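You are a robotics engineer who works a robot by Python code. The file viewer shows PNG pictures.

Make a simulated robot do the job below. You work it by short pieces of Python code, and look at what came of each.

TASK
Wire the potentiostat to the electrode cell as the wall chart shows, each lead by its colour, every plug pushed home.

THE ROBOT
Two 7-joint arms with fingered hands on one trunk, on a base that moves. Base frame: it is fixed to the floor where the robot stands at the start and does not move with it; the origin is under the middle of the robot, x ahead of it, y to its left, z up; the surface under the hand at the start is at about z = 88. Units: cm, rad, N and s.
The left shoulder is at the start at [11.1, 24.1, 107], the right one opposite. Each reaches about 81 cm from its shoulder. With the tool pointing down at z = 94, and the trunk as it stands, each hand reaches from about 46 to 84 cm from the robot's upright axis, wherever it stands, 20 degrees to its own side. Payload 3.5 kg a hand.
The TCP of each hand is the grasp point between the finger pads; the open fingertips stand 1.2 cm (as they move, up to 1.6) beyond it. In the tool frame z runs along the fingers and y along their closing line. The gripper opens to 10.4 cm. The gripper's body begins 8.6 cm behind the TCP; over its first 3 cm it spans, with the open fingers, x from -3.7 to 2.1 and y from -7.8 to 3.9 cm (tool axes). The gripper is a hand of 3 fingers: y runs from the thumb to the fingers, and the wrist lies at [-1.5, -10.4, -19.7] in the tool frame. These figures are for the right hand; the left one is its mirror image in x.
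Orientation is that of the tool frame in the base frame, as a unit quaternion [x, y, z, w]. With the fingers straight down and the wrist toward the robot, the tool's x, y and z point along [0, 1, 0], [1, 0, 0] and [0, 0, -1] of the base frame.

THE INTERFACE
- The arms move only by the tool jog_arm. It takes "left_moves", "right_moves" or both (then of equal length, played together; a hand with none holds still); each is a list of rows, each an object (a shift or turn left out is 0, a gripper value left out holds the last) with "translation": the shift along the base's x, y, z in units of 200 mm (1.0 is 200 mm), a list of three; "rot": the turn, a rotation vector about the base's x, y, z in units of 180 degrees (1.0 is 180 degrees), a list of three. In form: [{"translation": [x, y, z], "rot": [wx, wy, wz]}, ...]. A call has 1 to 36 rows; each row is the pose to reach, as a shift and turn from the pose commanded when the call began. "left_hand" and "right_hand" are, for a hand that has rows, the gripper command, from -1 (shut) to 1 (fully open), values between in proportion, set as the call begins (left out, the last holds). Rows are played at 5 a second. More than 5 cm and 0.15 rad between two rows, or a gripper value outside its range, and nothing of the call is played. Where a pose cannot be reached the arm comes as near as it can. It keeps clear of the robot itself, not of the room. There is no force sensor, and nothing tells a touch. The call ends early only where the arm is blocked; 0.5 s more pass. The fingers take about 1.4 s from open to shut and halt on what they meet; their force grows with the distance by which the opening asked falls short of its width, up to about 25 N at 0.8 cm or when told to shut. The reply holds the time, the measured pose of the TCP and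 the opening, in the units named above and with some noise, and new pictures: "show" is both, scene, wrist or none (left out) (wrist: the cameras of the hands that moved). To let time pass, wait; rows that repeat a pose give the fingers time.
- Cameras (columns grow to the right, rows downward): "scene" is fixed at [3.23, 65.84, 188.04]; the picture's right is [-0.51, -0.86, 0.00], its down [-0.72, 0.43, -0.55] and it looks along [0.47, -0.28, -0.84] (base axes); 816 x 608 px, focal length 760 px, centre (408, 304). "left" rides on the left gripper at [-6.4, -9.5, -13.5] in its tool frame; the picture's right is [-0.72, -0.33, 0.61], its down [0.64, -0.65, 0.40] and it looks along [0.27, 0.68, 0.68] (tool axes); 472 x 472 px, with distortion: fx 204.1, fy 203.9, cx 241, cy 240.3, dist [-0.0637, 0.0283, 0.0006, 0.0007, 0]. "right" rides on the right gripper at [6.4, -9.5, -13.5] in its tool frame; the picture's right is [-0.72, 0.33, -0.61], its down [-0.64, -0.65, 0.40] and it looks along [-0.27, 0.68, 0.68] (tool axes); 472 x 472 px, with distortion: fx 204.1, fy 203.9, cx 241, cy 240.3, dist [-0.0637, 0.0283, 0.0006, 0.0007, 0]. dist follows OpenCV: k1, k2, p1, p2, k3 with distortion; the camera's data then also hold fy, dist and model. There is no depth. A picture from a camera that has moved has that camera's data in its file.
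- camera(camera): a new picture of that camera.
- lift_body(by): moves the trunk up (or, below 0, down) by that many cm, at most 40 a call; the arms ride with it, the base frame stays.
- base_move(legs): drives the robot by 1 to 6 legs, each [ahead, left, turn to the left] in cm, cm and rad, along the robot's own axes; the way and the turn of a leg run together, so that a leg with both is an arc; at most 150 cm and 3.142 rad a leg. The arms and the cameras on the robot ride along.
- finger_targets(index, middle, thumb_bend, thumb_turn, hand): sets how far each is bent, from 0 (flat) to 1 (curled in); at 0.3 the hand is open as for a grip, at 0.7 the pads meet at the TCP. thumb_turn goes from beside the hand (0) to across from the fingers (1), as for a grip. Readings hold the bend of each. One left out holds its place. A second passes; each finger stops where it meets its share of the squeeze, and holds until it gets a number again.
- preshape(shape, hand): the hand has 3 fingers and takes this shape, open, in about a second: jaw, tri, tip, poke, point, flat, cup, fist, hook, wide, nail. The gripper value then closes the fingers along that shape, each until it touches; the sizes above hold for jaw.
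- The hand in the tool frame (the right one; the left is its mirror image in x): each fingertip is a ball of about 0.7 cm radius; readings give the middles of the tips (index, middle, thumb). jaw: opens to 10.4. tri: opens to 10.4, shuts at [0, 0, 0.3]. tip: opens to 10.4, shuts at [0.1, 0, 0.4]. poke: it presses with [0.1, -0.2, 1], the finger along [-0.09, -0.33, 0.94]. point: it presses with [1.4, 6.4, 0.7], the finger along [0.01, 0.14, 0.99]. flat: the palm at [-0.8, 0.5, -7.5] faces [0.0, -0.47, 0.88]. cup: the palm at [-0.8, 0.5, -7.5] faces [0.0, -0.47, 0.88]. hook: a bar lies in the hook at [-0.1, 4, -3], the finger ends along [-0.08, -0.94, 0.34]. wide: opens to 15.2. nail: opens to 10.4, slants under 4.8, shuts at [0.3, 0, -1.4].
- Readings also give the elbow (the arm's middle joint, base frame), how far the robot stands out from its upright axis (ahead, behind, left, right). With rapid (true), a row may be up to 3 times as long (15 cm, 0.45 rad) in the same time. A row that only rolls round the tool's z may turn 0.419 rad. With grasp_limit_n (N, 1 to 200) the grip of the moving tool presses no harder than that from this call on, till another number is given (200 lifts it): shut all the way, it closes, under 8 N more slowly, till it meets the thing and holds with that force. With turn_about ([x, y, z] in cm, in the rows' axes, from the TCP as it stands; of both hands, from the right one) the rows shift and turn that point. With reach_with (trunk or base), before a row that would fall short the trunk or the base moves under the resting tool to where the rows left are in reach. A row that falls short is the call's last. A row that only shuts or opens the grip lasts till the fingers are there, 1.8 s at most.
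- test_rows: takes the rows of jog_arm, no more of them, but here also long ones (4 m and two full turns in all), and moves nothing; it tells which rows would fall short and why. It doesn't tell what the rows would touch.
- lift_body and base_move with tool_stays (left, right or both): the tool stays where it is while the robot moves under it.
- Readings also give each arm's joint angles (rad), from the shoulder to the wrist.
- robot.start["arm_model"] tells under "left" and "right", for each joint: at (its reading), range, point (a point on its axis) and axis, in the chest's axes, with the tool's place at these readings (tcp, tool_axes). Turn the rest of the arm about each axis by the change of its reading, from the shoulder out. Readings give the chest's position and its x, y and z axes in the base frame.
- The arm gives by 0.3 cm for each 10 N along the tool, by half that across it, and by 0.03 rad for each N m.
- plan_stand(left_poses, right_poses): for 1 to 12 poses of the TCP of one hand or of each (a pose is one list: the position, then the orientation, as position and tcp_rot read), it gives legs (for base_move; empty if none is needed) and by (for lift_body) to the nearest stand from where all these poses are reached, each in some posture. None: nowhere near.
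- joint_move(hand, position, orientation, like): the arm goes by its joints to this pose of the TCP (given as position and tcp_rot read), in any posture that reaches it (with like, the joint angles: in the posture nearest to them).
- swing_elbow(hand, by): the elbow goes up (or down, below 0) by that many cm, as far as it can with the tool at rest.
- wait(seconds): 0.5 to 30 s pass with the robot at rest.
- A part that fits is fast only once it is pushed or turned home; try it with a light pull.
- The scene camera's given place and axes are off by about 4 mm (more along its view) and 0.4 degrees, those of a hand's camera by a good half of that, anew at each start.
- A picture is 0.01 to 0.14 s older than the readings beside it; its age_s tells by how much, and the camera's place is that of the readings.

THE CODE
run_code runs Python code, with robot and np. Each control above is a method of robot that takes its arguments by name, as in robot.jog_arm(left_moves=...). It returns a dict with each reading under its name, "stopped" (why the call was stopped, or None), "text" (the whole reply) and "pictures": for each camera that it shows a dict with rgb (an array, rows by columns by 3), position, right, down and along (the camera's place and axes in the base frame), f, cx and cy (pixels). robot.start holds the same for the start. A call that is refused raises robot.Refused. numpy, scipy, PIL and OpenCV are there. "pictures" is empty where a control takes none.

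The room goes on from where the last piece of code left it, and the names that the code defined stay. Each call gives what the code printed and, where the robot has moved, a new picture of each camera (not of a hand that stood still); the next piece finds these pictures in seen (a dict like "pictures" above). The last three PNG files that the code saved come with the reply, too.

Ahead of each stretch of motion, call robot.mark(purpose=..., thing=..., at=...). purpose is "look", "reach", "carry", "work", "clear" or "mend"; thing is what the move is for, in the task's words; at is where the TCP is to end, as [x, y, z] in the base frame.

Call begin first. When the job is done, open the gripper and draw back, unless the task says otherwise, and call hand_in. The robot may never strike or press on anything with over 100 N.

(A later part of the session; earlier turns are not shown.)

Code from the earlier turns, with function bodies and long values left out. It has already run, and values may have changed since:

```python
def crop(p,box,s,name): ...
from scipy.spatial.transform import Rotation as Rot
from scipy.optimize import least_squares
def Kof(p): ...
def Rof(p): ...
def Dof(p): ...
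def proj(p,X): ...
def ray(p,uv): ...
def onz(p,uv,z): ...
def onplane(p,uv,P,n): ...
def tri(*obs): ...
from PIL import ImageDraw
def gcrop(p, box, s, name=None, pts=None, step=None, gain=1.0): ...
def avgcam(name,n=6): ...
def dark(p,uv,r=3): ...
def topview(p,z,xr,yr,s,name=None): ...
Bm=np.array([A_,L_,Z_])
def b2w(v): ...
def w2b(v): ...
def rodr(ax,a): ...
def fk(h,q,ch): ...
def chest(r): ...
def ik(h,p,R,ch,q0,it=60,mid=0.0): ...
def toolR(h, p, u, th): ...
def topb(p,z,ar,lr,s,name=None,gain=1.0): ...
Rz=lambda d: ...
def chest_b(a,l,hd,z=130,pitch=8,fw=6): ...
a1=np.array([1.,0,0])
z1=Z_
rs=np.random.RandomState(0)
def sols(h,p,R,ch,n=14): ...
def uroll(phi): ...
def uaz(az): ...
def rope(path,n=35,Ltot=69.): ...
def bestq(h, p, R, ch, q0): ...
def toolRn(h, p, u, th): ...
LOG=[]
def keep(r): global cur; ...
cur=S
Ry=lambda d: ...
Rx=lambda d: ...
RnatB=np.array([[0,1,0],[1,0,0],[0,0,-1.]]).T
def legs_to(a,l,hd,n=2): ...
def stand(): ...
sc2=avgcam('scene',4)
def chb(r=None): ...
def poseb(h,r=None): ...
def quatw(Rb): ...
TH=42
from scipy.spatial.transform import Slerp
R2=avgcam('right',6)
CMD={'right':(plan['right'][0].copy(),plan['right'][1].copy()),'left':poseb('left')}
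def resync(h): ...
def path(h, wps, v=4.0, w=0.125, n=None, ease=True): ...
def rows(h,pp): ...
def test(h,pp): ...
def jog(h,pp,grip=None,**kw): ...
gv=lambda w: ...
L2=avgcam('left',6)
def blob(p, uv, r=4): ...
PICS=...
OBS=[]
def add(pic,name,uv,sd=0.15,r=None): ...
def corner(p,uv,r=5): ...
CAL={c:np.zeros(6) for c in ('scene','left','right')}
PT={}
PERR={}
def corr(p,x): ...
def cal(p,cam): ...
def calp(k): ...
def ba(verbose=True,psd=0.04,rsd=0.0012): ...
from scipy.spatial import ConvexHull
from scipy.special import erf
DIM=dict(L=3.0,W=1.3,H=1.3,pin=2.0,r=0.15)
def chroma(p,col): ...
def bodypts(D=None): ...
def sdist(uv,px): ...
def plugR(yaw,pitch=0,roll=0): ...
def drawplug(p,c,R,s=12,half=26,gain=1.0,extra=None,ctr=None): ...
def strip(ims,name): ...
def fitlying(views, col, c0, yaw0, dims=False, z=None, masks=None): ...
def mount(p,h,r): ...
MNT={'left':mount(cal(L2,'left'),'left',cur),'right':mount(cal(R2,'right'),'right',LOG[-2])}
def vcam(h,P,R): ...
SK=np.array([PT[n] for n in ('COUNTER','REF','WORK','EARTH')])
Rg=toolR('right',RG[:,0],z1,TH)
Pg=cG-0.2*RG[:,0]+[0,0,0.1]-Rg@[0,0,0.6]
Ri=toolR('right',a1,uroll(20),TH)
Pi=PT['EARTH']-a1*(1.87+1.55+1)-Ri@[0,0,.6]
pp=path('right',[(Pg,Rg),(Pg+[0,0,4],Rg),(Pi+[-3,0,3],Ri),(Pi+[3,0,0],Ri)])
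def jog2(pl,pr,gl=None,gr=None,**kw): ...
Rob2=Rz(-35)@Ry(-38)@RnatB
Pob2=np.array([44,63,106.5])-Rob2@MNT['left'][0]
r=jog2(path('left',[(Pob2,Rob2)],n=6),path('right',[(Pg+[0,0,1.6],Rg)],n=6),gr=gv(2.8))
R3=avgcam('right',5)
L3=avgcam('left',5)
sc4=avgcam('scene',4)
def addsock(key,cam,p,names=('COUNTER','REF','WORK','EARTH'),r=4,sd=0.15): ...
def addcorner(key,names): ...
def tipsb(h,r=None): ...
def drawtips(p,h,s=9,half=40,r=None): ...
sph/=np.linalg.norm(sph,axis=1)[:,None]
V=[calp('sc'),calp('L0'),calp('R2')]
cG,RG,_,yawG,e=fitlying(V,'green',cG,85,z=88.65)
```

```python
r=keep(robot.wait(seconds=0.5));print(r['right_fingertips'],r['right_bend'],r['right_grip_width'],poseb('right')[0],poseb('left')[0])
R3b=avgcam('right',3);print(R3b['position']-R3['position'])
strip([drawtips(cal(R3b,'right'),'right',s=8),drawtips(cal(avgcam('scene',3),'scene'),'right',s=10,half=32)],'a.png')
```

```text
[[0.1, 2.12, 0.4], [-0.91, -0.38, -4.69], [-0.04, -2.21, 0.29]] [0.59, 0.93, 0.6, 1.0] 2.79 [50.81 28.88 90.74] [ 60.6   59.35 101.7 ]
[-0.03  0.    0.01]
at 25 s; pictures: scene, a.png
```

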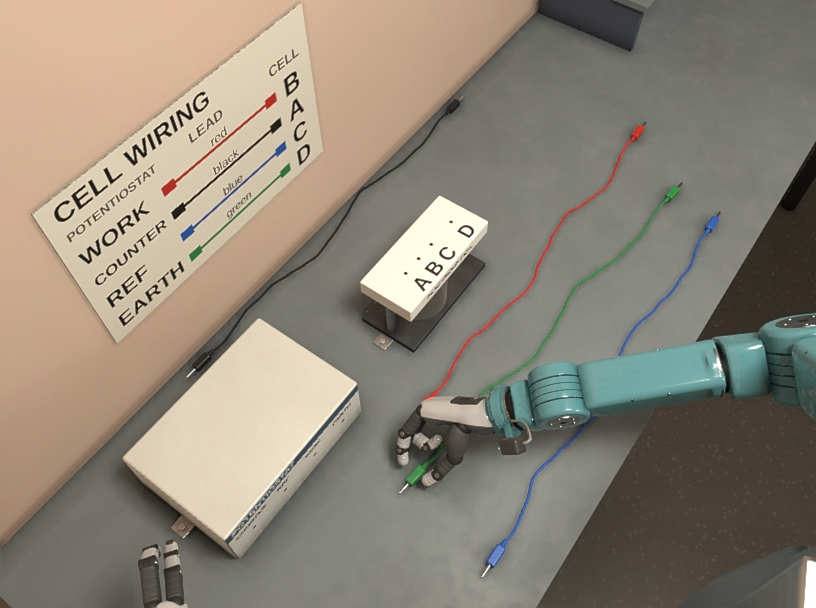

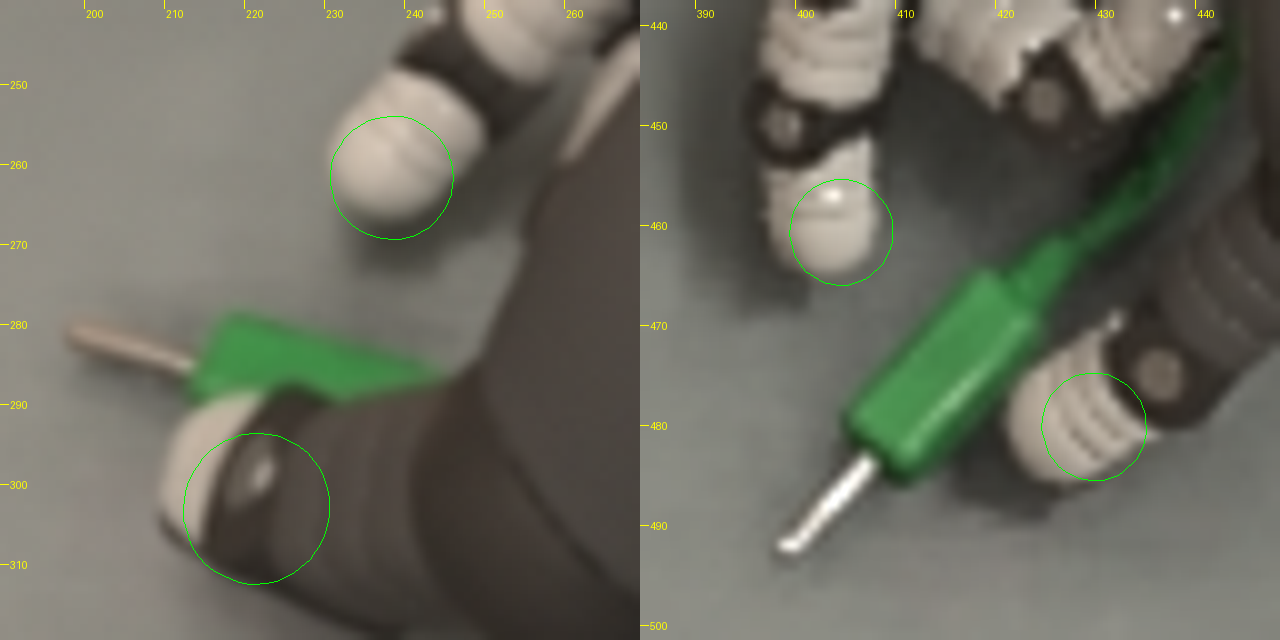

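```python
import inspect
KNOWN=[]
def ba(verbose=True,psd=0.04,rsd=0.0012):
    names=[n for n in sorted({o[1] for o in OBS}) if len({o[0] for o in OBS if o[1]==n})>1];obs=[o for o in OBS if o[1] in names]
    pics=[k for k in PICS if PICS[k][0]!='scene' and any(o[0]==k for o in obs)];cams=['scene','left','right']
    for n in names:
        if n not in PT: PT[n]=w2b(tri(*[(PICS[o[0]][1],o[2]) for o in obs if o[1]==n])[0])
    x0=np.r_[np.concatenate([CAL[c] for c in cams]),np.concatenate([PERR.get(k,np.zeros(6)) for k in pics]),np.concatenate([PT[n] for n in names])]
    by={k:[o for o in obs if o[0]==k] for k in PICS}
    def un(x):
        return dict(zip(cams,x[:18].reshape(3,6))),dict(zip(pics,x[18:18+6*len(pics)].reshape(-1,6))),dict(zip(names,x[18+6*len(pics):].reshape(-1,3)))
    def f(x,rep=False):
        C,E,X=un(x);r=[]
        for k,os in by.items():
            if not os: continue
            q=corr(PICS[k][1],C[PICS[k][0]]+E.get(k,0));d=proj(q,b2w([X[o[1]] for o in os]))-np.array([o[2] for o in os])
            if rep: print(k,' '.join('%s(%.1f,%.1f)'%(o[1],*e) for o,e in zip(os,d) if np.linalg.norm(e)>2.5*o[3]),'rms %.2f'%np.sqrt((d**2).mean()),end=' | ')
            r.append((d/np.array([o[3] for o in os])[:,None]).ravel())
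        for cam,p,Xk,uv,sd in KNOWN:
            d=proj(corr(p,C[cam]),b2w(Xk))-uv;r.append(d/sd)
            if rep: print('known',cam,d,end=' | ')
        r.append(C['scene']/np.array([.4,.4,.7,.007,.007,.007]))
        for c in ('left','right'): r.append(C[c]/np.array([.22,.22,.35,.004,.004,.004]))
        for k in pics: r.append(E[k]/np.array([psd]*3+[rsd]*3))
        Pp=np.array([X[n] for n in ('COUNTER','REF','WORK','EARTH')]);Pc=np.array([X[n] for n in 'ABCD'])
        r+= [np.diff(Pp[:,2])/.01,np.diff(Pc[:,2])/.01,np.diff(Pp,2,axis=0).ravel()/.01,np.diff(Pc[:3],2,axis=0).ravel()/.01]
        r.append(np.array([X['cBR'][2]-X['cBL'][2],X['cTR'][2]-X['cTL'][2],*(X['cTR']-X['cBR'])[:2],*(X['cTL']-X['cBL'])[:2]])/.03)
        return np.concatenate(r)
    s=least_squares(f,x0,loss='soft_l1',f_scale=2,x_scale='jac');C,E,X=un(s.x);CAL.update(C);PERR.update(E);PT.update(X)
    if verbose:
        f(s.x,True);print()
        for c in cams: print(c,C[c][:3],np.degrees(C[c][3:]))
        print({n:X[n].round(2).tolist() for n in names if n[0]!='c' or n=='cBR'})
T=tipsb('right')
KNOWN+=[('right',R3b,T[0],np.array([238.0,259.8]),0.6),('scene',sc2,T[0],np.array([403.2,459.7]),0.7),('scene',sc2,T[2],np.array([427.3,479.6]),1.2)]
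ba()
V=[calp('sc'),calp('L0'),calp('R2')]
cG,RG,_,yawG,e=fitlying(V,'green',cG,85,z=88.65);print(cG,yawG,e)
PIN=np.array([0.04,0,0.35])   # middle between the pads, tool frame
Rg=toolR('right',RG[:,0],z1,TH);Pg=cG-0.2*RG[:,0];Pg[2]=88.78;Pg=Pg-Rg@PIN;print(Pg,CMD['right'][0],poseb('right')[0])
```

```text
sc  rms 0.12 | L0  rms 0.11 | R0  rms 0.10 | L1  rms 0.14 | R1  rms 0.23 | R2  rms 0.16 | L2  rms 0.18 | R3  rms 0.08 | L3  rms 0.09 | known right [ 0.17 -0.05] | known scene [0.12 0.52] | known scene [1.27 0.03] | 
scene [-0.07 -0.08 -0.01] [ 0.39  0.46 -0.21]
left [0.14 0.05 0.19] [ 0.13  0.17 -0.14]
right [0.11 0.43 0.4 ] [ 0.01 -0.13  0.18]
{'A': [67.28, 8.59, 98.98], 'B': [67.27, 5.39, 98.98], 'C': [67.27, 2.19, 98.98], 'COUNTER': [62.84, 47.62, 91.92], 'D': [67.25, -3.01, 98.98], 'EARTH': [62.8, 29.64, 91.92], 'REF': [62.82, 41.63, 91.92], 'WORK': [62.81, 35.63, 91.92], 'cBR': [89.46, -0.41, 102.97], 'gtip': [51.14, 32.5, 88.65]}
[50.85 29.33 88.65] 84.21023509810547 0.06703775692847647
[50.8  28.87 89.01] [50.84 28.82 90.83] [50.81 28.88 90.74]
at 25 s; pictures: none, as the robot has not moved
```

```python
r=jog('right',path('right',[(Pg,Rg)],n=2))
r=jog('right',[CMD['right']],grip=-1)
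print(r['right_fingertips'],r['right_bend'],tipsb('right'))
R4=avgcam('right',4);sc5=avgcam('scene',3)
strip([drawplug(cal(R4,'right'),cG,RG,s=8,half=40),drawplug(cal(sc5,'scene'),cG,RG,s=10,half=32)],'a.png')
```

```text
right t 25.6 at [50.84 29.1  89.2 ] err [0.04 0.23 0.19] rot err deg [0.15 0.13 0.22] grip 2.8 q [-0.051, 0.78, -0.422, 1.682, 0.576, -0.344, 1.11] elbow [ 17.68   0.81 112.8 ]
right t 26.6 at [50.79 29.1  89.2 ] err [-0.01  0.23  0.19] rot err deg [0.18 0.15 0.16] grip 0.7 q [-0.051, 0.78, -0.422, 1.684, 0.578, -0.346, 1.11] elbow [ 17.68   0.81 112.8 ]
[[-0.04, 1.19, 0.46], [-0.91, -0.38, -4.69], [0.06, -1.29, 0.44]] [0.65, 0.93, 0.67, 1.0] [[52.   29.26 88.83]
 [50.05 25.33 92.07]
 [49.54 29.56 88.92]]
at 27 s; pictures: scene, right, a.png
```

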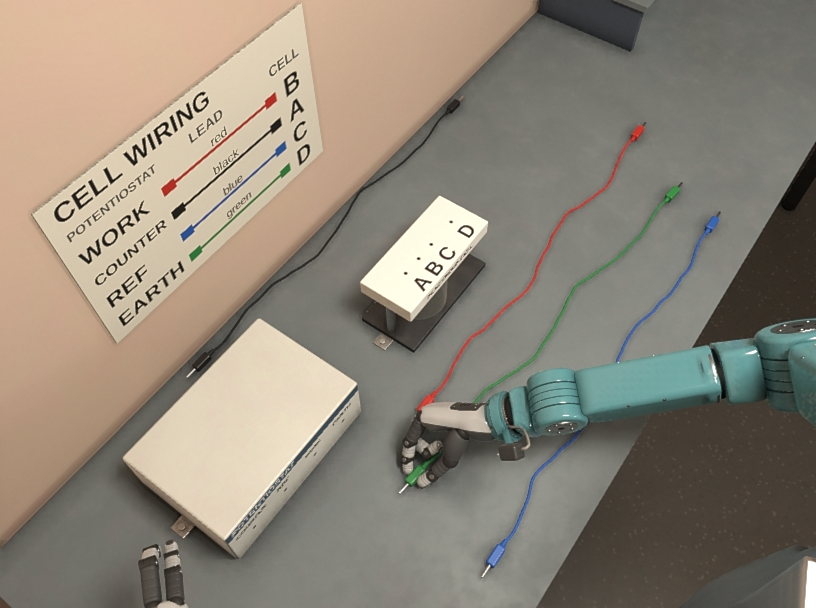

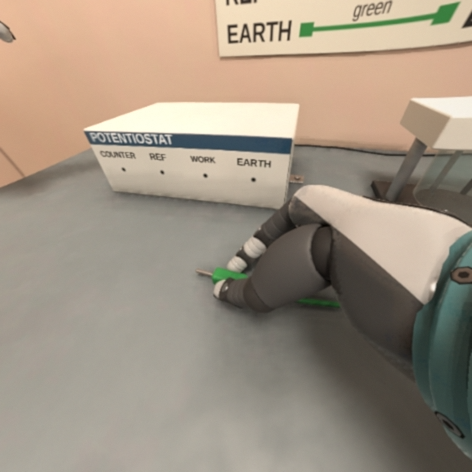

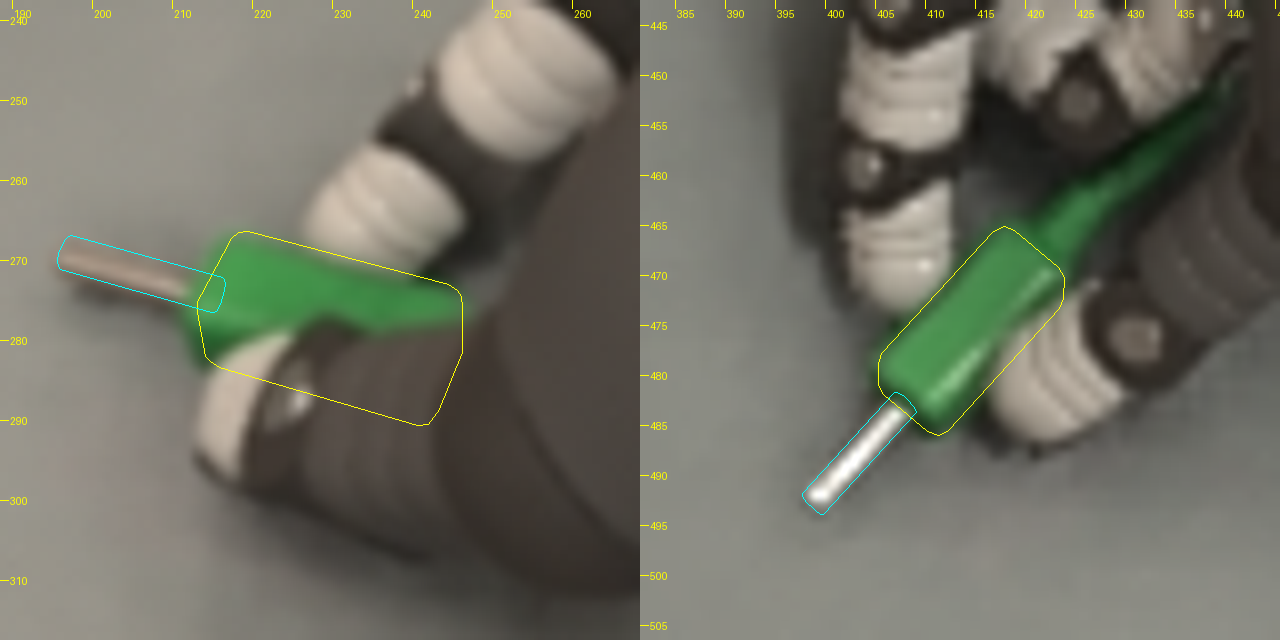

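```python
DIM.update(L=2.9,pin=1.78)
TIPX=DIM['L']/2+DIM['pin']
nP=Rz(-0.14)@a1   # into the potentiostat's face
def inhand(h,tip,d,r=None):
    P,R=poseb(h,r);return (tip-P)@R,d@R
def aim(h,tipT,dT,tip,d,Rnom):
    # tool pose that puts the pin's tip at tip, along d, nearest to the orientation Rnom
    dT=dT/np.linalg.norm(dT);v=Rnom@dT;ax=np.cross(v,d);s=np.linalg.norm(ax)
    R=(Rot.from_rotvec(ax/max(s,1e-9)*np.arctan2(s,v@d)).as_matrix())@Rnom;return tip-R@tipT,R
tipT,dT=inhand('right',cG+TIPX*RG[:,0],RG[:,0]);print(tipT,dT)
Ri=toolR('right',a1,uroll(20),TH)
P1,R1_=aim('right',tipT,dT,PT['EARTH']-2*nP,nP,Ri)
P0,R0_=CMD['right'];Rm=Slerp([0,1],Rot.from_matrix([R0_,R1_]))
pp=path('right',[(P0+[0,0,2.0],R0_,1.0),((P0+P1)/2+[-1.5,0,3],Rm(0.55).as_matrix()),(P1+[-1,0,.3],R1_),(P1,R1_,0.7)]);print(len(pp))
robot.mark(purpose='carry',thing='green lead, plug to EARTH',at=b2w(P1).tolist())
r=jog('right',pp);print(r['right_fingertips'])
def look(h,o,n=4): return cal(avgcam(h,n),h),cal(avgcam(o,n),o)
def plugpose(h,tipT,dT,r=None):
    P,R=poseb(h,r);d=R@dT;y=R[:,1]-d*(R[:,1]@d);y/=np.linalg.norm(y);return P+R@tipT-TIPX*d,np.stack([d,y,np.cross(d,y)],1)
va,vb=look('right','left');vs=cal(avgcam('scene',3),'scene');c,R=plugpose('right',tipT,dT)
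strip([drawplug(va,c,R,s=9,half=36,extra=PT['EARTH'],ctr=c+2*R[:,0]),drawplug(vb,c,R,s=12,half=27,extra=PT['EARTH'],ctr=c+2*R[:,0])],'a.png')
```

```text
[2.2  0.05 2.74] [0.74 0.   0.67]
18
right t 30.7 at [57.29 29.65 92.4 ] err [-0.04  0.15 -0.05] rot err deg [-0.18  0.35  0.2 ] grip 1.07 q [0.206, 0.131, -0.304, 1.648, -0.471, -1.487, 2.498] elbow [ 19.57  19.53 105.8 ]
[[0.08, 0.98, 0.35], [-0.85, -0.16, -5.87], [0.15, -1.18, 0.26]]
at 31 s; pictures: scene, right, a.png
```

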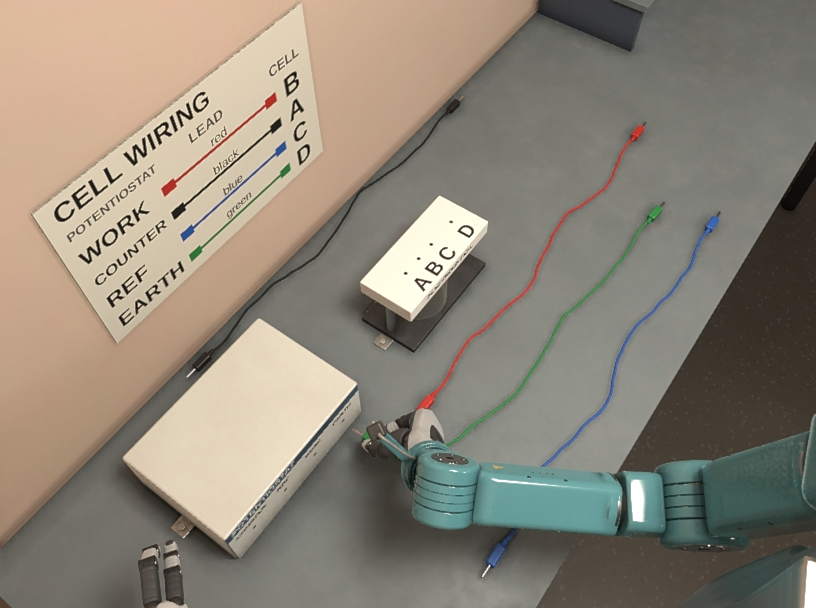

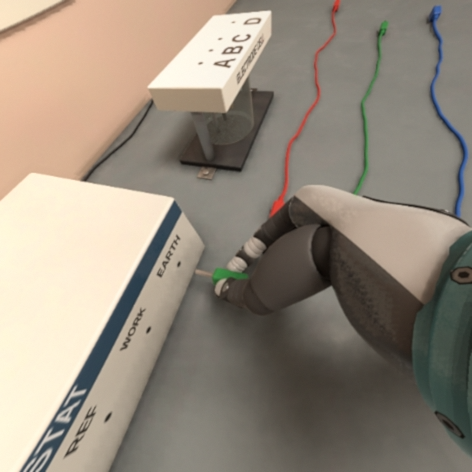

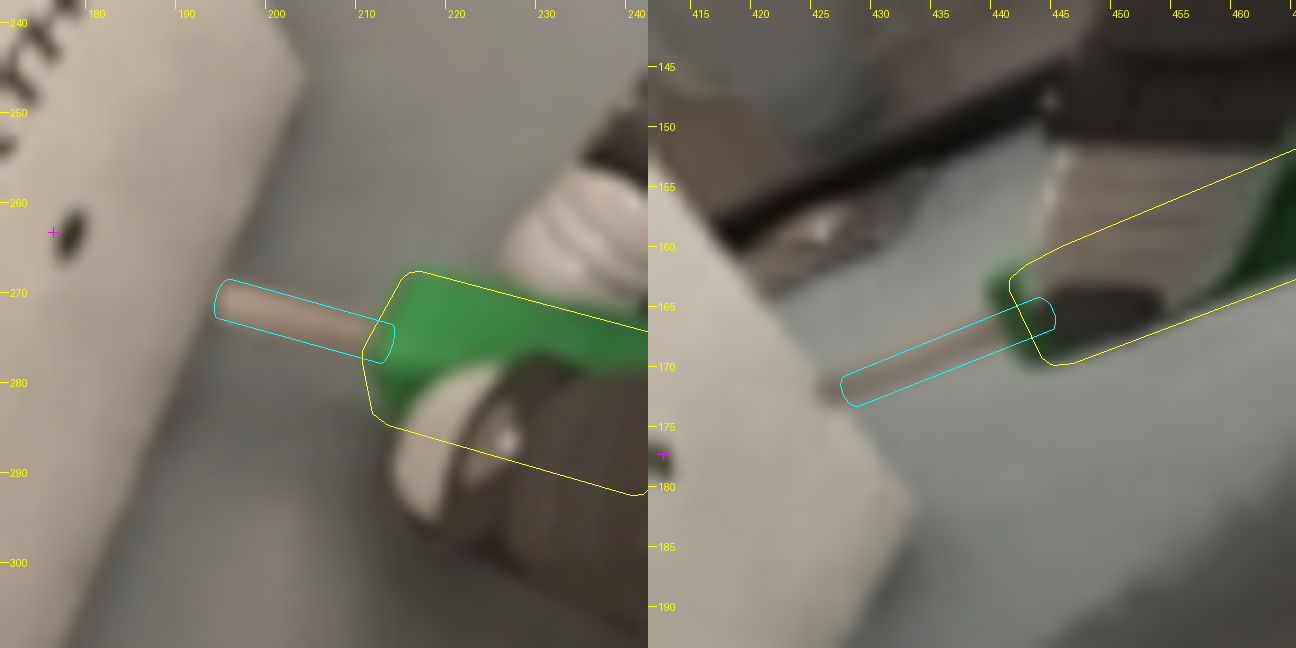

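```python
R5=avgcam('right',6);L5=avgcam('left',6);sc6=avgcam('scene',4)
PICS['R5']=('right',R5);q=cal(R5,'right')
for n,uv in [('EARTH',(178.3,263.7)),('WORK',(148.5,329.5)),('REF',(108.5,416.5))]: print(n,add('R5',n,uv,0.2,r=6),proj(q,b2w(PT[n])))
for n in 'ABCD':
    u=proj(q,b2w(PT[n]));print(n,add('R5',n,u+[1,0],0.2,r=3),u)
addsock('L5','left',L5,r=3);addcorner('L5',['cBL','cBR','cTL','cTR'])
ba()
c,R=plugpose('right',tipT,dT)
strip([drawplug(calp('R5'),c,R,s=14,half=24,extra=PT['EARTH'],ctr=c+3.2*R[:,0]),drawplug(calp('L5'),c,R,s=16,half=21,extra=PT['EARTH'],ctr=c+3.2*R[:,0])],'a.png')
strip([drawplug(cal(sc6,'scene'),c,R,s=16,half=21,extra=PT['EARTH'],ctr=c+3.2*R[:,0]),gcrop(R5,(190,10,260,80),9)],'b.png')
```

```text
EARTH [178.44 263.75] [176.42 263.31]
WORK [148.09 329.54] [145.68 329.44]
REF [107.63 416.83] [104.54 417.27]
A [200.09  62.81] [198.55  63.05]
B [210.51  49.94] [208.98  50.32]
C [219.61  38.47] [218.29  38.87]
D [232.92  21.82] [231.54  22.39]
L5 COUNTER [-0.35  0.38]; L5 REF [-0.38  0.53]; L5 WORK [-0.37  0.57]; L5 EARTH [-0.33  0.62]; 
L5 cBL [0.19 0.31]; L5 cBR [-0.24  0.15]; L5 cTL [0.08 0.31]; L5 cTR [-0.12  0.44]; 
sc  rms 0.15 | L0  rms 0.11 | R0  rms 0.10 | L1  rms 0.14 | R1  rms 0.23 | R2  rms 0.17 | L2  rms 0.19 | R3  rms 0.12 | L3  rms 0.07 | R5  rms 0.05 | L5  rms 0.10 | known right [ 0.74 -0.18] | known scene [-0.26  0.13] | known scene [ 0.88 -0.39] | 
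scene [-0.07 -0.06 -0.09] [ 0.4   0.43 -0.23]
left [0.11 0.02 0.1 ] [ 0.16  0.12 -0.14]
right [0.05 0.4  0.32] [ 0.11 -0.14  0.15]
{'A': [67.17, 8.63, 99.06], 'B': [67.16, 5.43, 99.06], 'C': [67.15, 2.23, 99.06], 'COUNTER': [62.78, 47.64, 91.94], 'D': [67.12, -2.96, 99.06], 'EARTH': [62.72, 29.66, 91.93], 'REF': [62.76, 41.65, 91.94], 'WORK': [62.74, 35.65, 91.94], 'cBR': [89.4, -0.41, 102.95], 'gtip': [51.06, 32.52, 88.68]}
at 31 s; pictures: a.png, b.png
```

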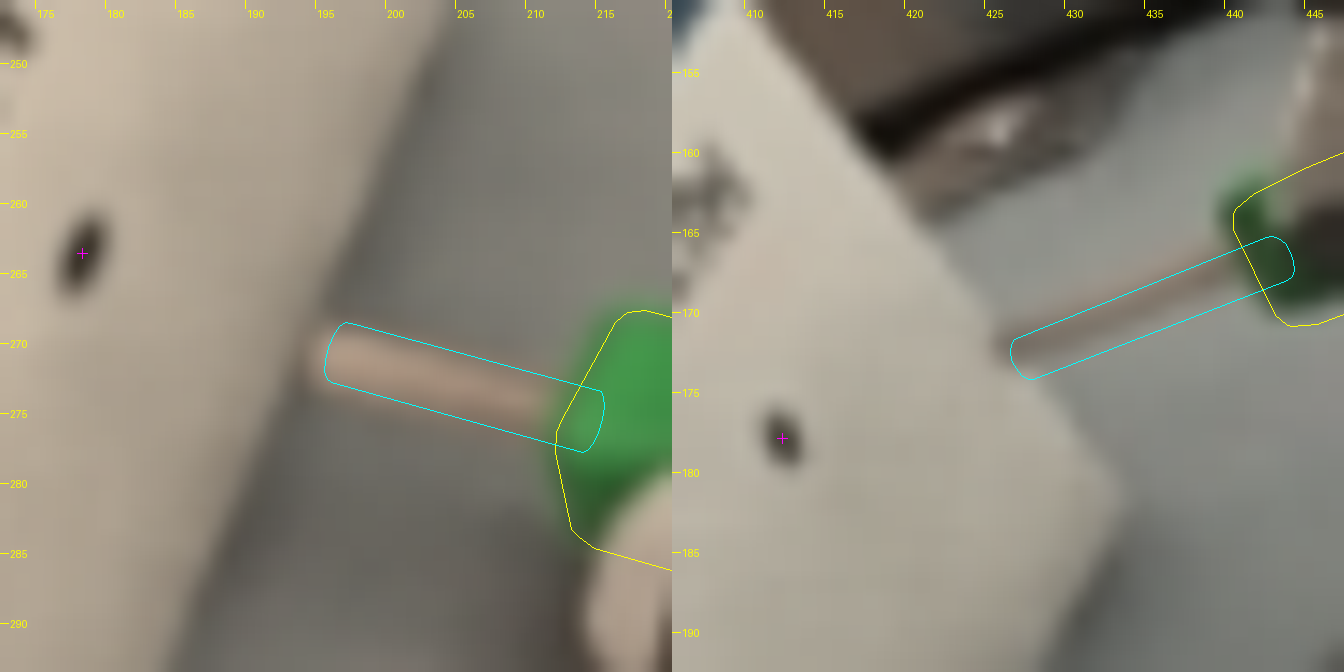

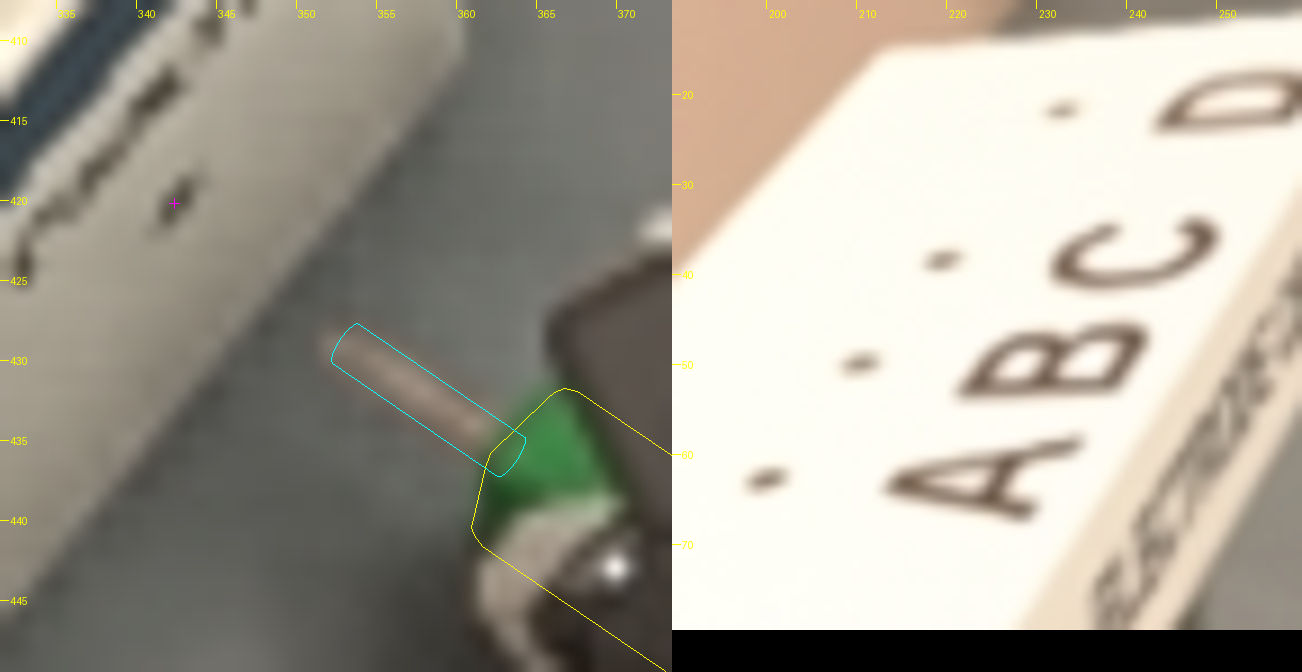

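```python
from scipy.ndimage import map_coordinates
def samp(p,uv): 
    a=p['f32'];return np.stack([map_coordinates(a[...,k],[uv[...,1],uv[...,0]],order=3,mode='nearest') for k in range(3)],-1)
def pinprof(p,tip,d,s0,s1,W=6):
    # mean colour profile across the pin between s0 and s1 cm behind its tip
    ss=np.linspace(s0,s1,9);U=proj(p,b2w(tip-np.outer(ss,d)));t=U[0]-U[-1];t/=np.linalg.norm(t);n=np.array([-t[1],t[0]])
    o=np.arange(-W,W+.01,.25);prof=samp(p,U[:,None]+o[None,:,None]*n).mean(0)
    mid=tip-d*ss.mean();view=w2b(p['position'])-mid;e=np.cross(view,d);e/=np.linalg.norm(e);hw=abs((proj(p,b2w(mid+.2*e))-proj(p,b2w(mid)))@n)
    return o,prof,proj(p,b2w(mid)),n,hw
def pincentre(p,tip,d,s0,s1):
    o,prof,u,n,hw=pinprof(p,tip,d,s0,s1);keep_=np.abs(o)<hw+3.2;o=o[keep_];prof=prof[keep_]
    best=[]
    for c in np.arange(-2,2.01,.05):
        m=.5*(erf((o-c+hw)/1.1)-erf((o-c-hw)/1.1));A=np.stack([np.ones_like(o),o,m],1)
        Y=np.stack([(prof[:,0]-prof[:,1])*3,(prof[:,0]-prof[:,2])*1.5,prof.mean(1)*.35],1)
        co=np.linalg.lstsq(A,Y,rcond=None)[0];best.append((((A@co-Y)**2).sum(),c,np.linalg.norm(co[2])))
    e,c,amp=min(best);return u+c*n,n,c,amp,np.sqrt(e/len(o))
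def fitpin(views,tip,d,st=((.25,.75),(.8,1.3)),wd=0.05,man=None,verbose=True):
    ob=[]
    for i,p in enumerate(views):
        for s0,s1 in (st[i] if isinstance(st,dict) else st):
            u,n,c,amp,e=pincentre(p,tip,d,s0,s1);ob.append((p,(s0+s1)/2,u,n,0.12+1.5*e/amp))
            if verbose: print(' view',i,'s',s0,'off %.2f amp %.0f res %.1f'%(c,amp,e))
    e1=np.cross(d,[.3,.5,.8]);e1/=np.linalg.norm(e1);e2=np.cross(d,e1)
    def un(x): dd=d+x[3]*e1+x[4]*e2;return tip+x[0]*d+x[1]*e1+x[2]*e2,dd/np.linalg.norm(dd)
    def f(x):
        t,dd=un(x);r=[((proj(p,b2w(t-s*dd))-u)@n)/sd for p,s,u,n,sd in ob]+[x[0]/.3,x[1]/.5,x[2]/.5,x[3]/wd,x[4]/wd]
        for i,uv,sd in (man or []): r+=list((proj(views[i],b2w(t))-uv)/sd)
        return r
    s=least_squares(f,np.zeros(5));t,dd=un(s.x)
    if verbose: print('tip',t,'dir',dd.round(3),'res',s.fun[:len(ob)])
    return t,dd
def frame(t,d,h):
    R=poseb(h)[1];y=R[:,1]-d*(R[:,1]@d);y/=np.linalg.norm(y);return t-TIPX*d,np.stack([d,y,np.cross(d,y)],1)
V=[calp('R5'),calp('L5'),cal(sc6,'scene')]
t,d=c+TIPX*R[:,0],R[:,0];print(t,d)
t,d=fitpin(V,t,d,man=[(0,(194.6,270.6),.6),(1,(426.0,172.4),.6),(2,(352.2,428.6),.6)]);print('to socket',PT['EARTH']-t)
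c,R=frame(t,d,'right')
strip([drawplug(V[0],c,R,s=11,half=21,extra=PT['EARTH'],ctr=t),drawplug(V[1],c,R,s=11,half=21,extra=PT['EARTH'],ctr=t),drawplug(V[2],c,R,s=11,half=21,extra=PT['EARTH'],ctr=t)],'a.png')
```

```text
[60.76 29.8  91.85] [ 1.    0.   -0.01]
 view 0 s 0.25 off -0.25 amp 67 res 3.8
 view 0 s 0.8 off -0.05 amp 62 res 3.6
 view 1 s 0.25 off 1.10 amp 41 res 2.6
 view 1 s 0.8 off 1.10 amp 47 res 2.6
 view 2 s 0.25 off 0.00 amp 57 res 3.5
 view 2 s 0.8 off 0.05 amp 65 res 3.6
tip [60.85 29.88 92.04] dir [ 1.    0.02 -0.  ] res [ 0.2  -0.17 -0.09  0.14 -0.19 -0.06]
to socket [ 1.88 -0.22 -0.11]
at 31 s; pictures: a.png
```

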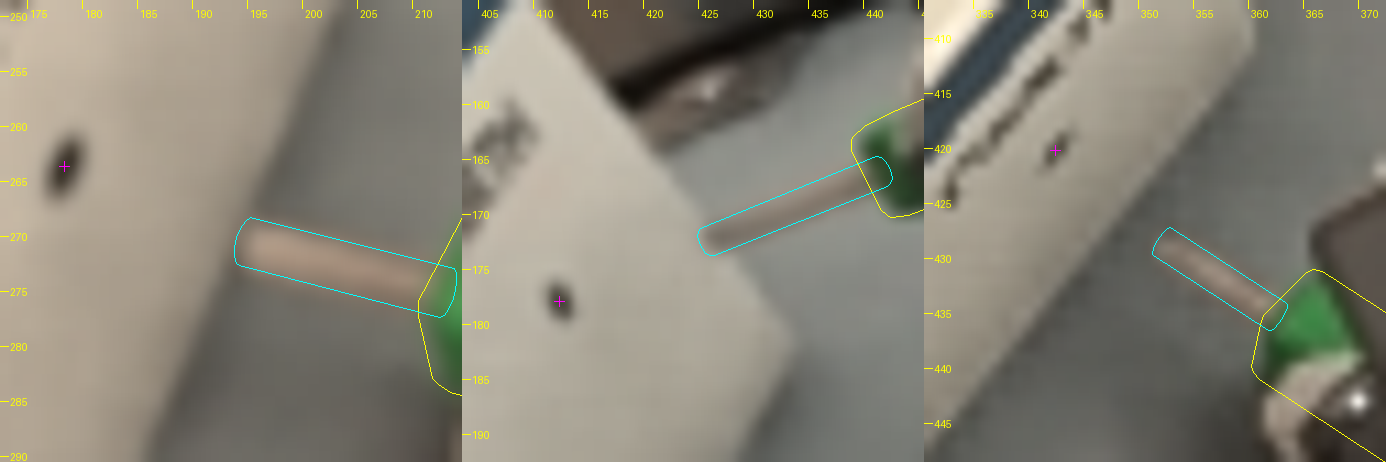

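```python
tipT,dT=inhand('right',t,d);print(tipT,dT)
def shift(h,dv,n=None,v=0.8,grip=None,dR=None,**kw):
    P,R=CMD[h];return jog(h,path(h,[(P+dv,R if dR is None else dR@R)],v=v,n=n,ease=False),grip=grip,**kw)
robot.mark(purpose='work',thing='green lead, plug into EARTH',at=b2w(CMD['right'][0]+[3.7,-.2,-.1]).tolist())
r=shift('right',PT['EARTH']-t-0.3*nP,n=3)
def anchored(p,cam,names,r=4,maxd=3):
    # camera with the mount correction, turned a hair so that the visible sockets fall where they are seen
    q=cal(p,cam);ds=[]
    for n in names:
        u=proj(q,b2w(PT[n]))
        if not(r<u[0]<p['rgb'].shape[1]-r and r<u[1]<p['rgb'].shape[0]-r): continue
        b=blob(p,u,r if cam!='scene' else 3)
        if np.linalg.norm(b-u)<maxd: ds.append((n,b))
    if not ds: print('no anchor',cam);return q
    sg=np.array([.05]*3+[.0012]*3) if cam!='scene' else np.array([.02]*3+[.0003]*3)
    f=lambda x:np.r_[np.concatenate([(proj(corr(q,x*sg),b2w(PT[n]))-b)/.15 for n,b in ds]),x]
    s=least_squares(f,np.zeros(6));print(cam,'anchor',[(n,(b-proj(q,b2w(PT[n]))).round(1).tolist()) for n,b in ds],'res',np.abs(s.fun[:-6]).max().round(1));return corr(q,s.x*sg)
def predicted(h): P,R=poseb(h);return P+R@tipT,R@dT
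def show3(V,t,d,h,sock,name='a.png',s=11,half=21):
    c,R=frame(t,d,h);strip([drawplug(v,c,R,s=s,half=half,extra=PT[sock],ctr=t-.6*d) for v in V],name)
V=[anchored(avgcam('right',5),'right',['WORK','REF'],r=6),anchored(avgcam('left',5),'left',['COUNTER','REF','WORK'],r=3),cal(avgcam('scene',4),'scene')]
t,d=predicted('right');print('pred',PT['EARTH']-t)
t,d=fitpin(V,t,d,st=((.4,.8),(.85,1.3)),wd=.02);print('to socket',PT['EARTH']-t);show3(V,t,d,'right','EARTH')
```

```text
[ 2.37 -0.09  2.68] [ 0.74 -0.02  0.68]
right t 31.6 at [58.94 29.28 92.45] err [0.04 0.   0.11] rot err deg [-0.12  0.27 -0.03] grip 1.07 q [0.253, 0.143, -0.298, 1.585, -0.445, -1.463, 2.498] elbow [ 20.96  19.8  106.73]
right anchor [('WORK', [0.1, 0.2]), ('REF', [0.2, 0.4])] res 0.4
left anchor [('COUNTER', [-0.3, 0.4]), ('REF', [-0.4, 0.5]), ('WORK', [-0.3, 0.5])] res 0.2
pred [ 0.22  0.16 -0.16]
 view 0 s 0.4 off -1.45 amp 9 res 0.7
 view 0 s 0.85 off -1.30 amp 20 res 1.0
 view 1 s 0.4 off -1.40 amp 14 res 0.8
 view 1 s 0.85 off -1.30 amp 19 res 1.6
 view 2 s 0.4 off -1.05 amp 9 res 1.3
 view 2 s 0.85 off -0.70 amp 29 res 1.8
tip [62.49 29.57 91.91] dir [ 1.    0.02 -0.01] res [ 0.52  0.    0.26 -0.21  0.35 -1.  ]
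to socket [0.23 0.08 0.02]
at 32 s; pictures: scene, right, a.png
```

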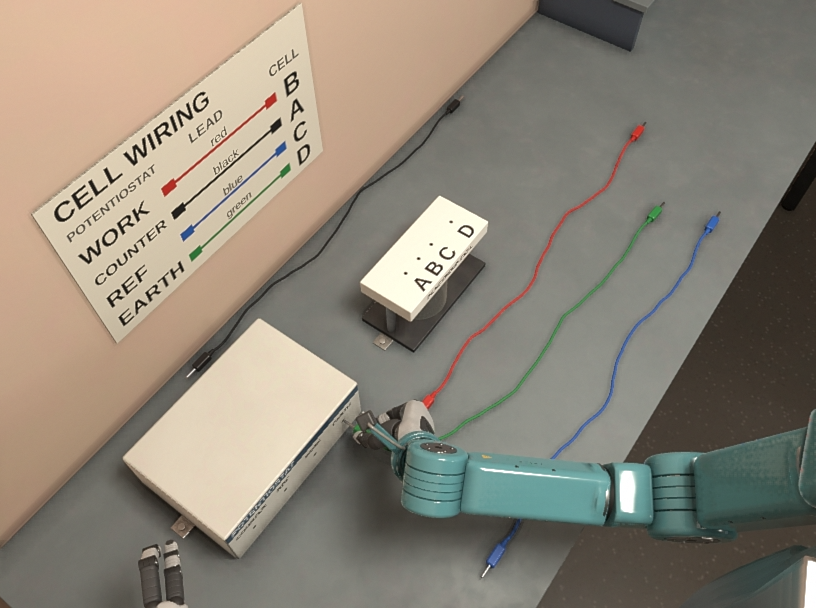

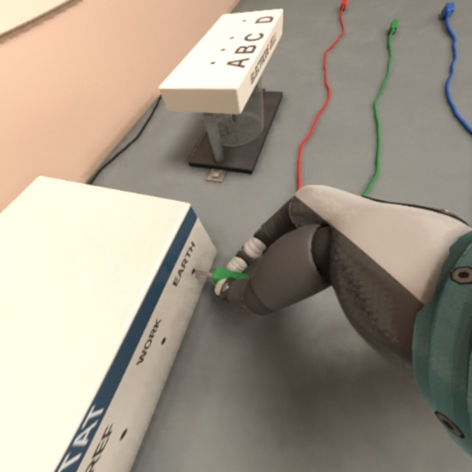

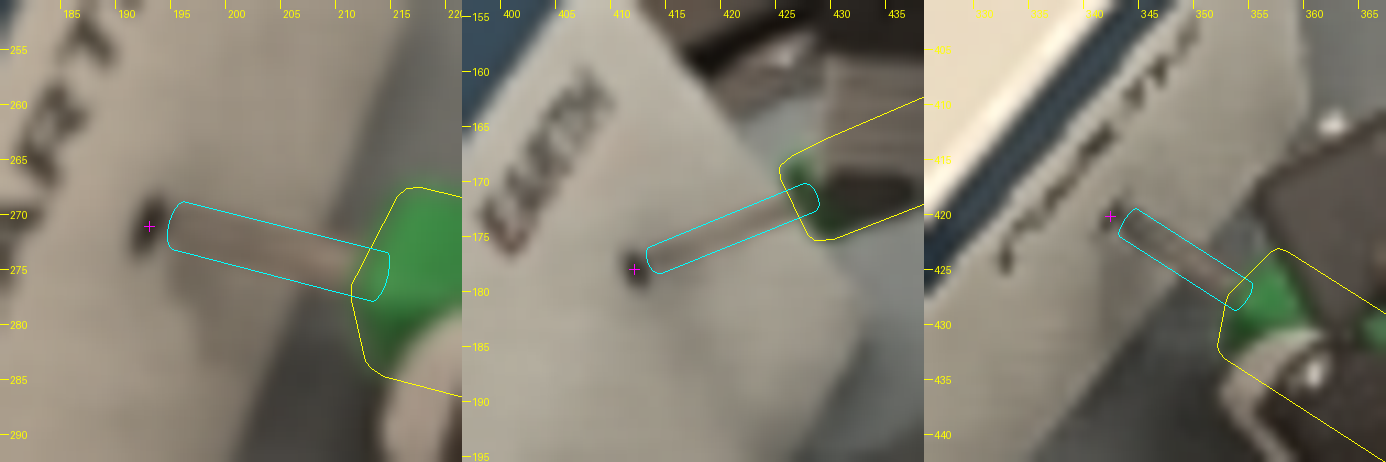

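```python
r=shift('right',1.0*nP+[0,.05,0],n=4);print(r['right_fingertips'])
V=[anchored(avgcam('right',3),'right',['WORK','REF'],r=6),anchored(avgcam('left',3),'left',['COUNTER','REF','WORK'],r=3),cal(avgcam('scene',2),'scene')]
t,d=predicted('right');print('pred',PT['EARTH']-t);show3(V,t,d,'right','EARTH')
```

```text
right t 33.2 at [59.74 29.21 92.4 ] err [-0.16 -0.11  0.06] rot err deg [-0.24  0.39  0.06] grip 1.07 q [0.279, 0.14, -0.293, 1.548, -0.44, -1.45, 2.492] elbow [ 21.53  19.9  106.95]
[[0.15, 0.97, 0.32], [-0.85, -0.16, -5.87], [0.11, -1.2, 0.2]]
right anchor [('WORK', [-1.2, 0.6]), ('REF', [-2.0, 1.8])] res 0.7
left anchor [('COUNTER', [-0.4, 0.5]), ('REF', [-0.4, 0.5]), ('WORK', [-0.3, 0.5])] res 0.3
pred [-0.58  0.22 -0.11]
at 33 s; pictures: scene, right, a.png
```

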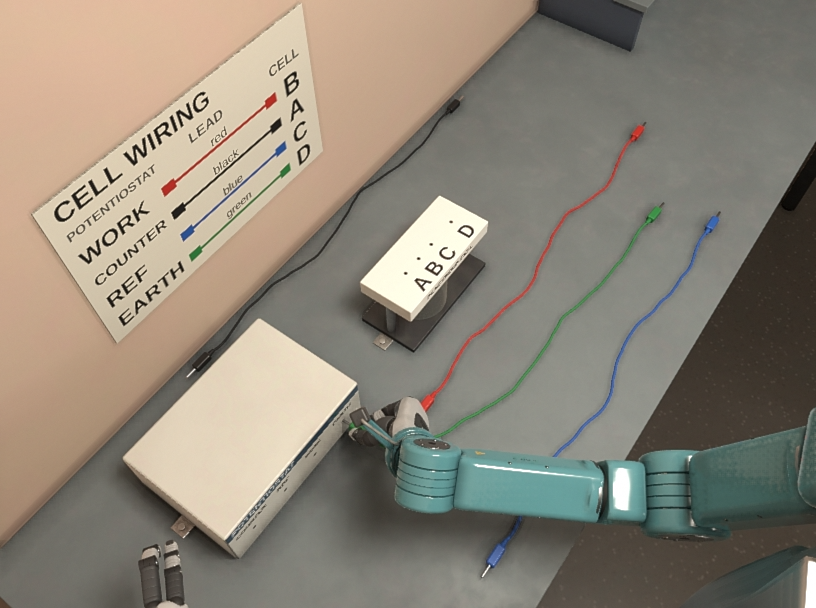

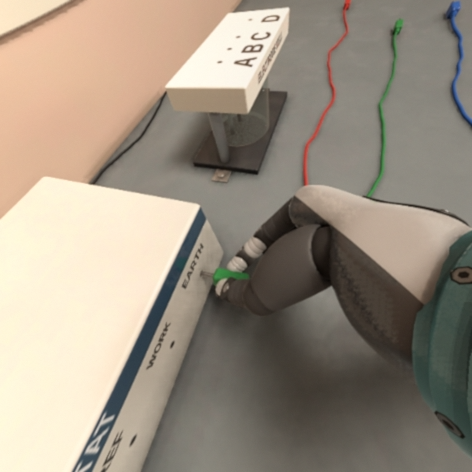

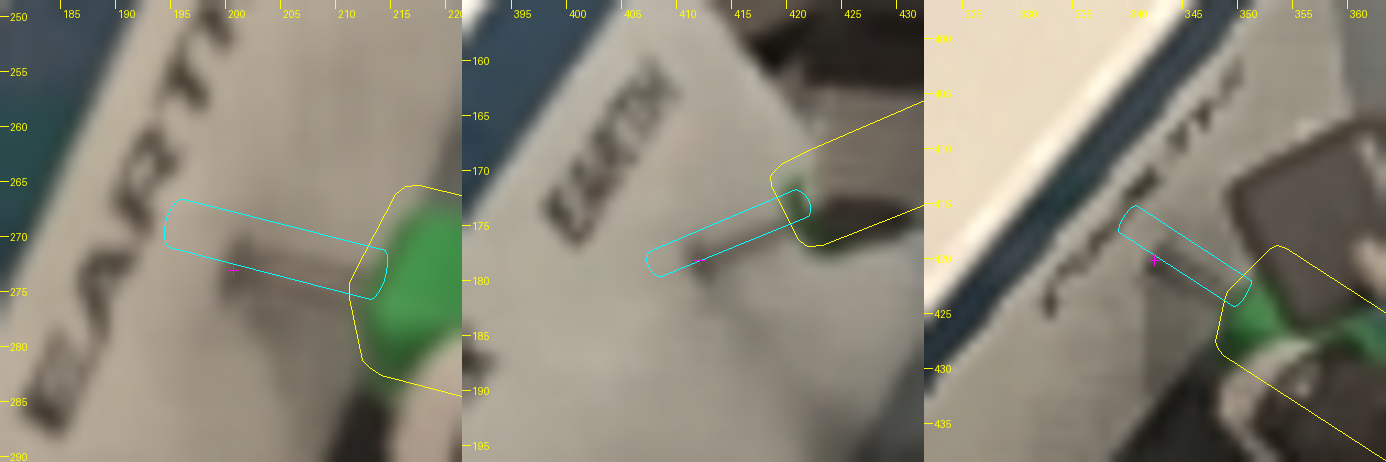

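```python
r=shift('right',1.55*nP,n=5);print(r['right_fingertips'])
V=[anchored(avgcam('right',3),'right',['WORK','REF'],r=6,maxd=5),anchored(avgcam('left',3),'left',['COUNTER','REF','WORK'],r=3),cal(avgcam('scene',2),'scene')]
print('pred',PT['EARTH']-predicted('right')[0]);show3(V,PT['EARTH']+DIM['pin']*nP,nP,'right','EARTH',half=30,s=8)
```

```text
right t 34.8 at [60.75 29.38 92.43] err [-0.71  0.06  0.09] rot err deg [-0.05  0.38 -0.11] grip 1.01 q [0.314, 0.131, -0.286, 1.496, -0.435, -1.435, 2.489] elbow [ 22.61  20.47 107.36]
[[0.15, 0.97, 0.32], [-0.85, -0.16, -5.87], [-0.22, -1.09, 0.24]]
right anchor [('WORK', [-0.4, 2.4]), ('REF', [-0.9, 3.6])] res 0.5
left anchor [('COUNTER', [-0.9, 1.0]), ('REF', [-0.9, 1.1]), ('WORK', [-0.9, 1.2])] res 0.5
pred [-1.58  0.06 -0.14]
at 35 s; pictures: scene, right, a.png
```

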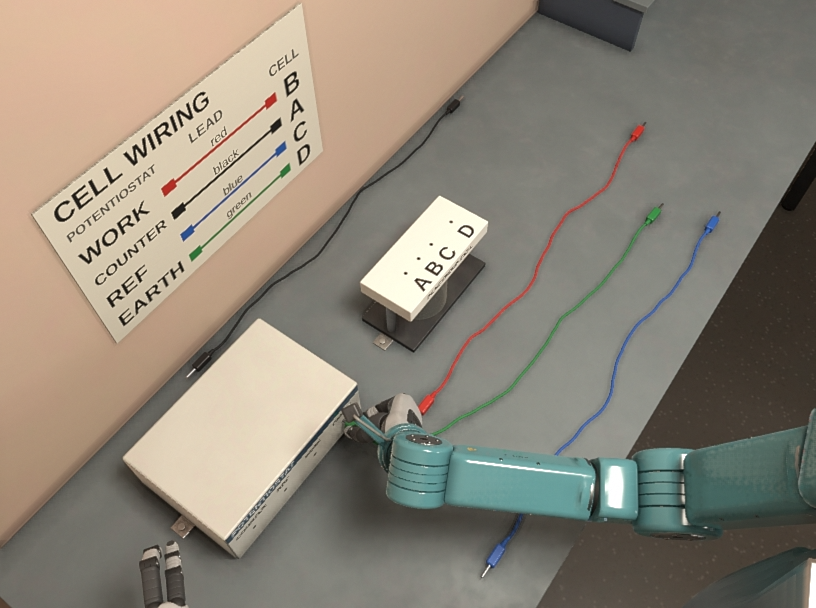

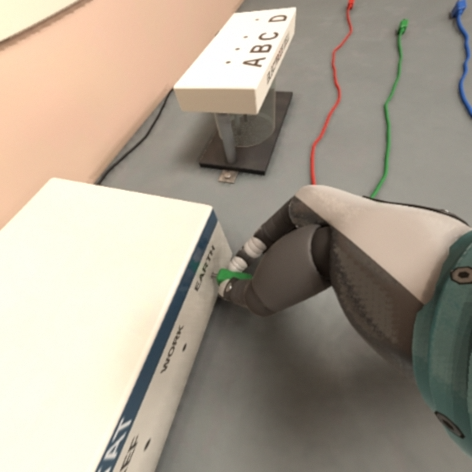

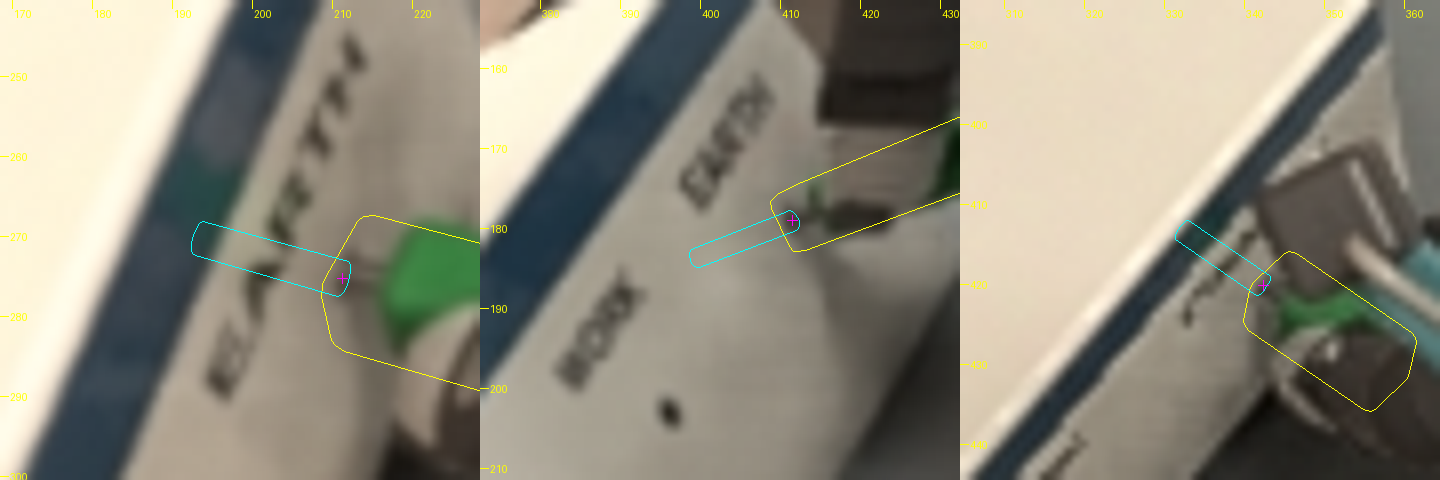

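```python
print(cur['text'])
t=PT['EARTH']+(DIM['pin']-0.6)*nP;c,R=frame(t,nP,'right')
strip([drawplug(V[0],c,R,s=13,half=27,extra=PT['EARTH'],gain=1.5),drawplug(V[1],c,R,s=13,half=27,extra=PT['EARTH'],gain=1.8)],'a.png')
strip([gcrop(R5,(195,245,275,310),9,gain=1.4),gcrop(V[0],(195,245,275,310),9,gain=1.4)],'b.png')
```

```text
time_s: 34.8
left_position: [31.24, 78.84, 101.73]
left_tcp_rot: [0.731, 0.6, 0.207, 0.252]
left_grip_width: 10.37
left_shape: jaw
left_bend: [0.3, 0.3, 0.3, 0.97]
left_fingertips: [[-0.55, 5.68, 0.34], [1.14, 5.93, 0.48], [-0.11, -5.9, 0.17]]
left_joint angles: [1.297, 0.332, -1.934, 1.047, 1.161, 0.302, 0.321]
left_elbow: [-12.16, 83.45, 125.19]
right_position: [43.77, 51.36, 92.43]
right_tcp_rot: [0.913, 0.127, 0.311, -0.23]
right_grip_width: 1.01
right_shape: tip
right_bend: [0.68, 1.0, 0.66, 1.0]
right_fingertips: [[0.15, 0.97, 0.32], [-0.85, -0.16, -5.87], [-0.22, -1.09, 0.24]]
right_joint angles: [0.314, 0.131, -0.286, 1.496, -0.435, -1.435, 2.489]
right_elbow: [12.45, 27.84, 107.36]
right joints allow a turn about the tool's z of: [3.316, -4.014]
trunk travel left (down, up): [-44.9, 30.5]
robot x, y, heading: [-16.26, 39.51, 0.697]
stands out: [66.4, 24.0, 39.0, 33.8]
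chest position: [-14.9, 40.24, 135.48]
chest axes: [[0.7664, 0.6412, -0.0375], [-0.6417, 0.7669, -0.0007], [0.0283, 0.0246, 0.9993]]
at 35 s; pictures: a.png, b.png
```

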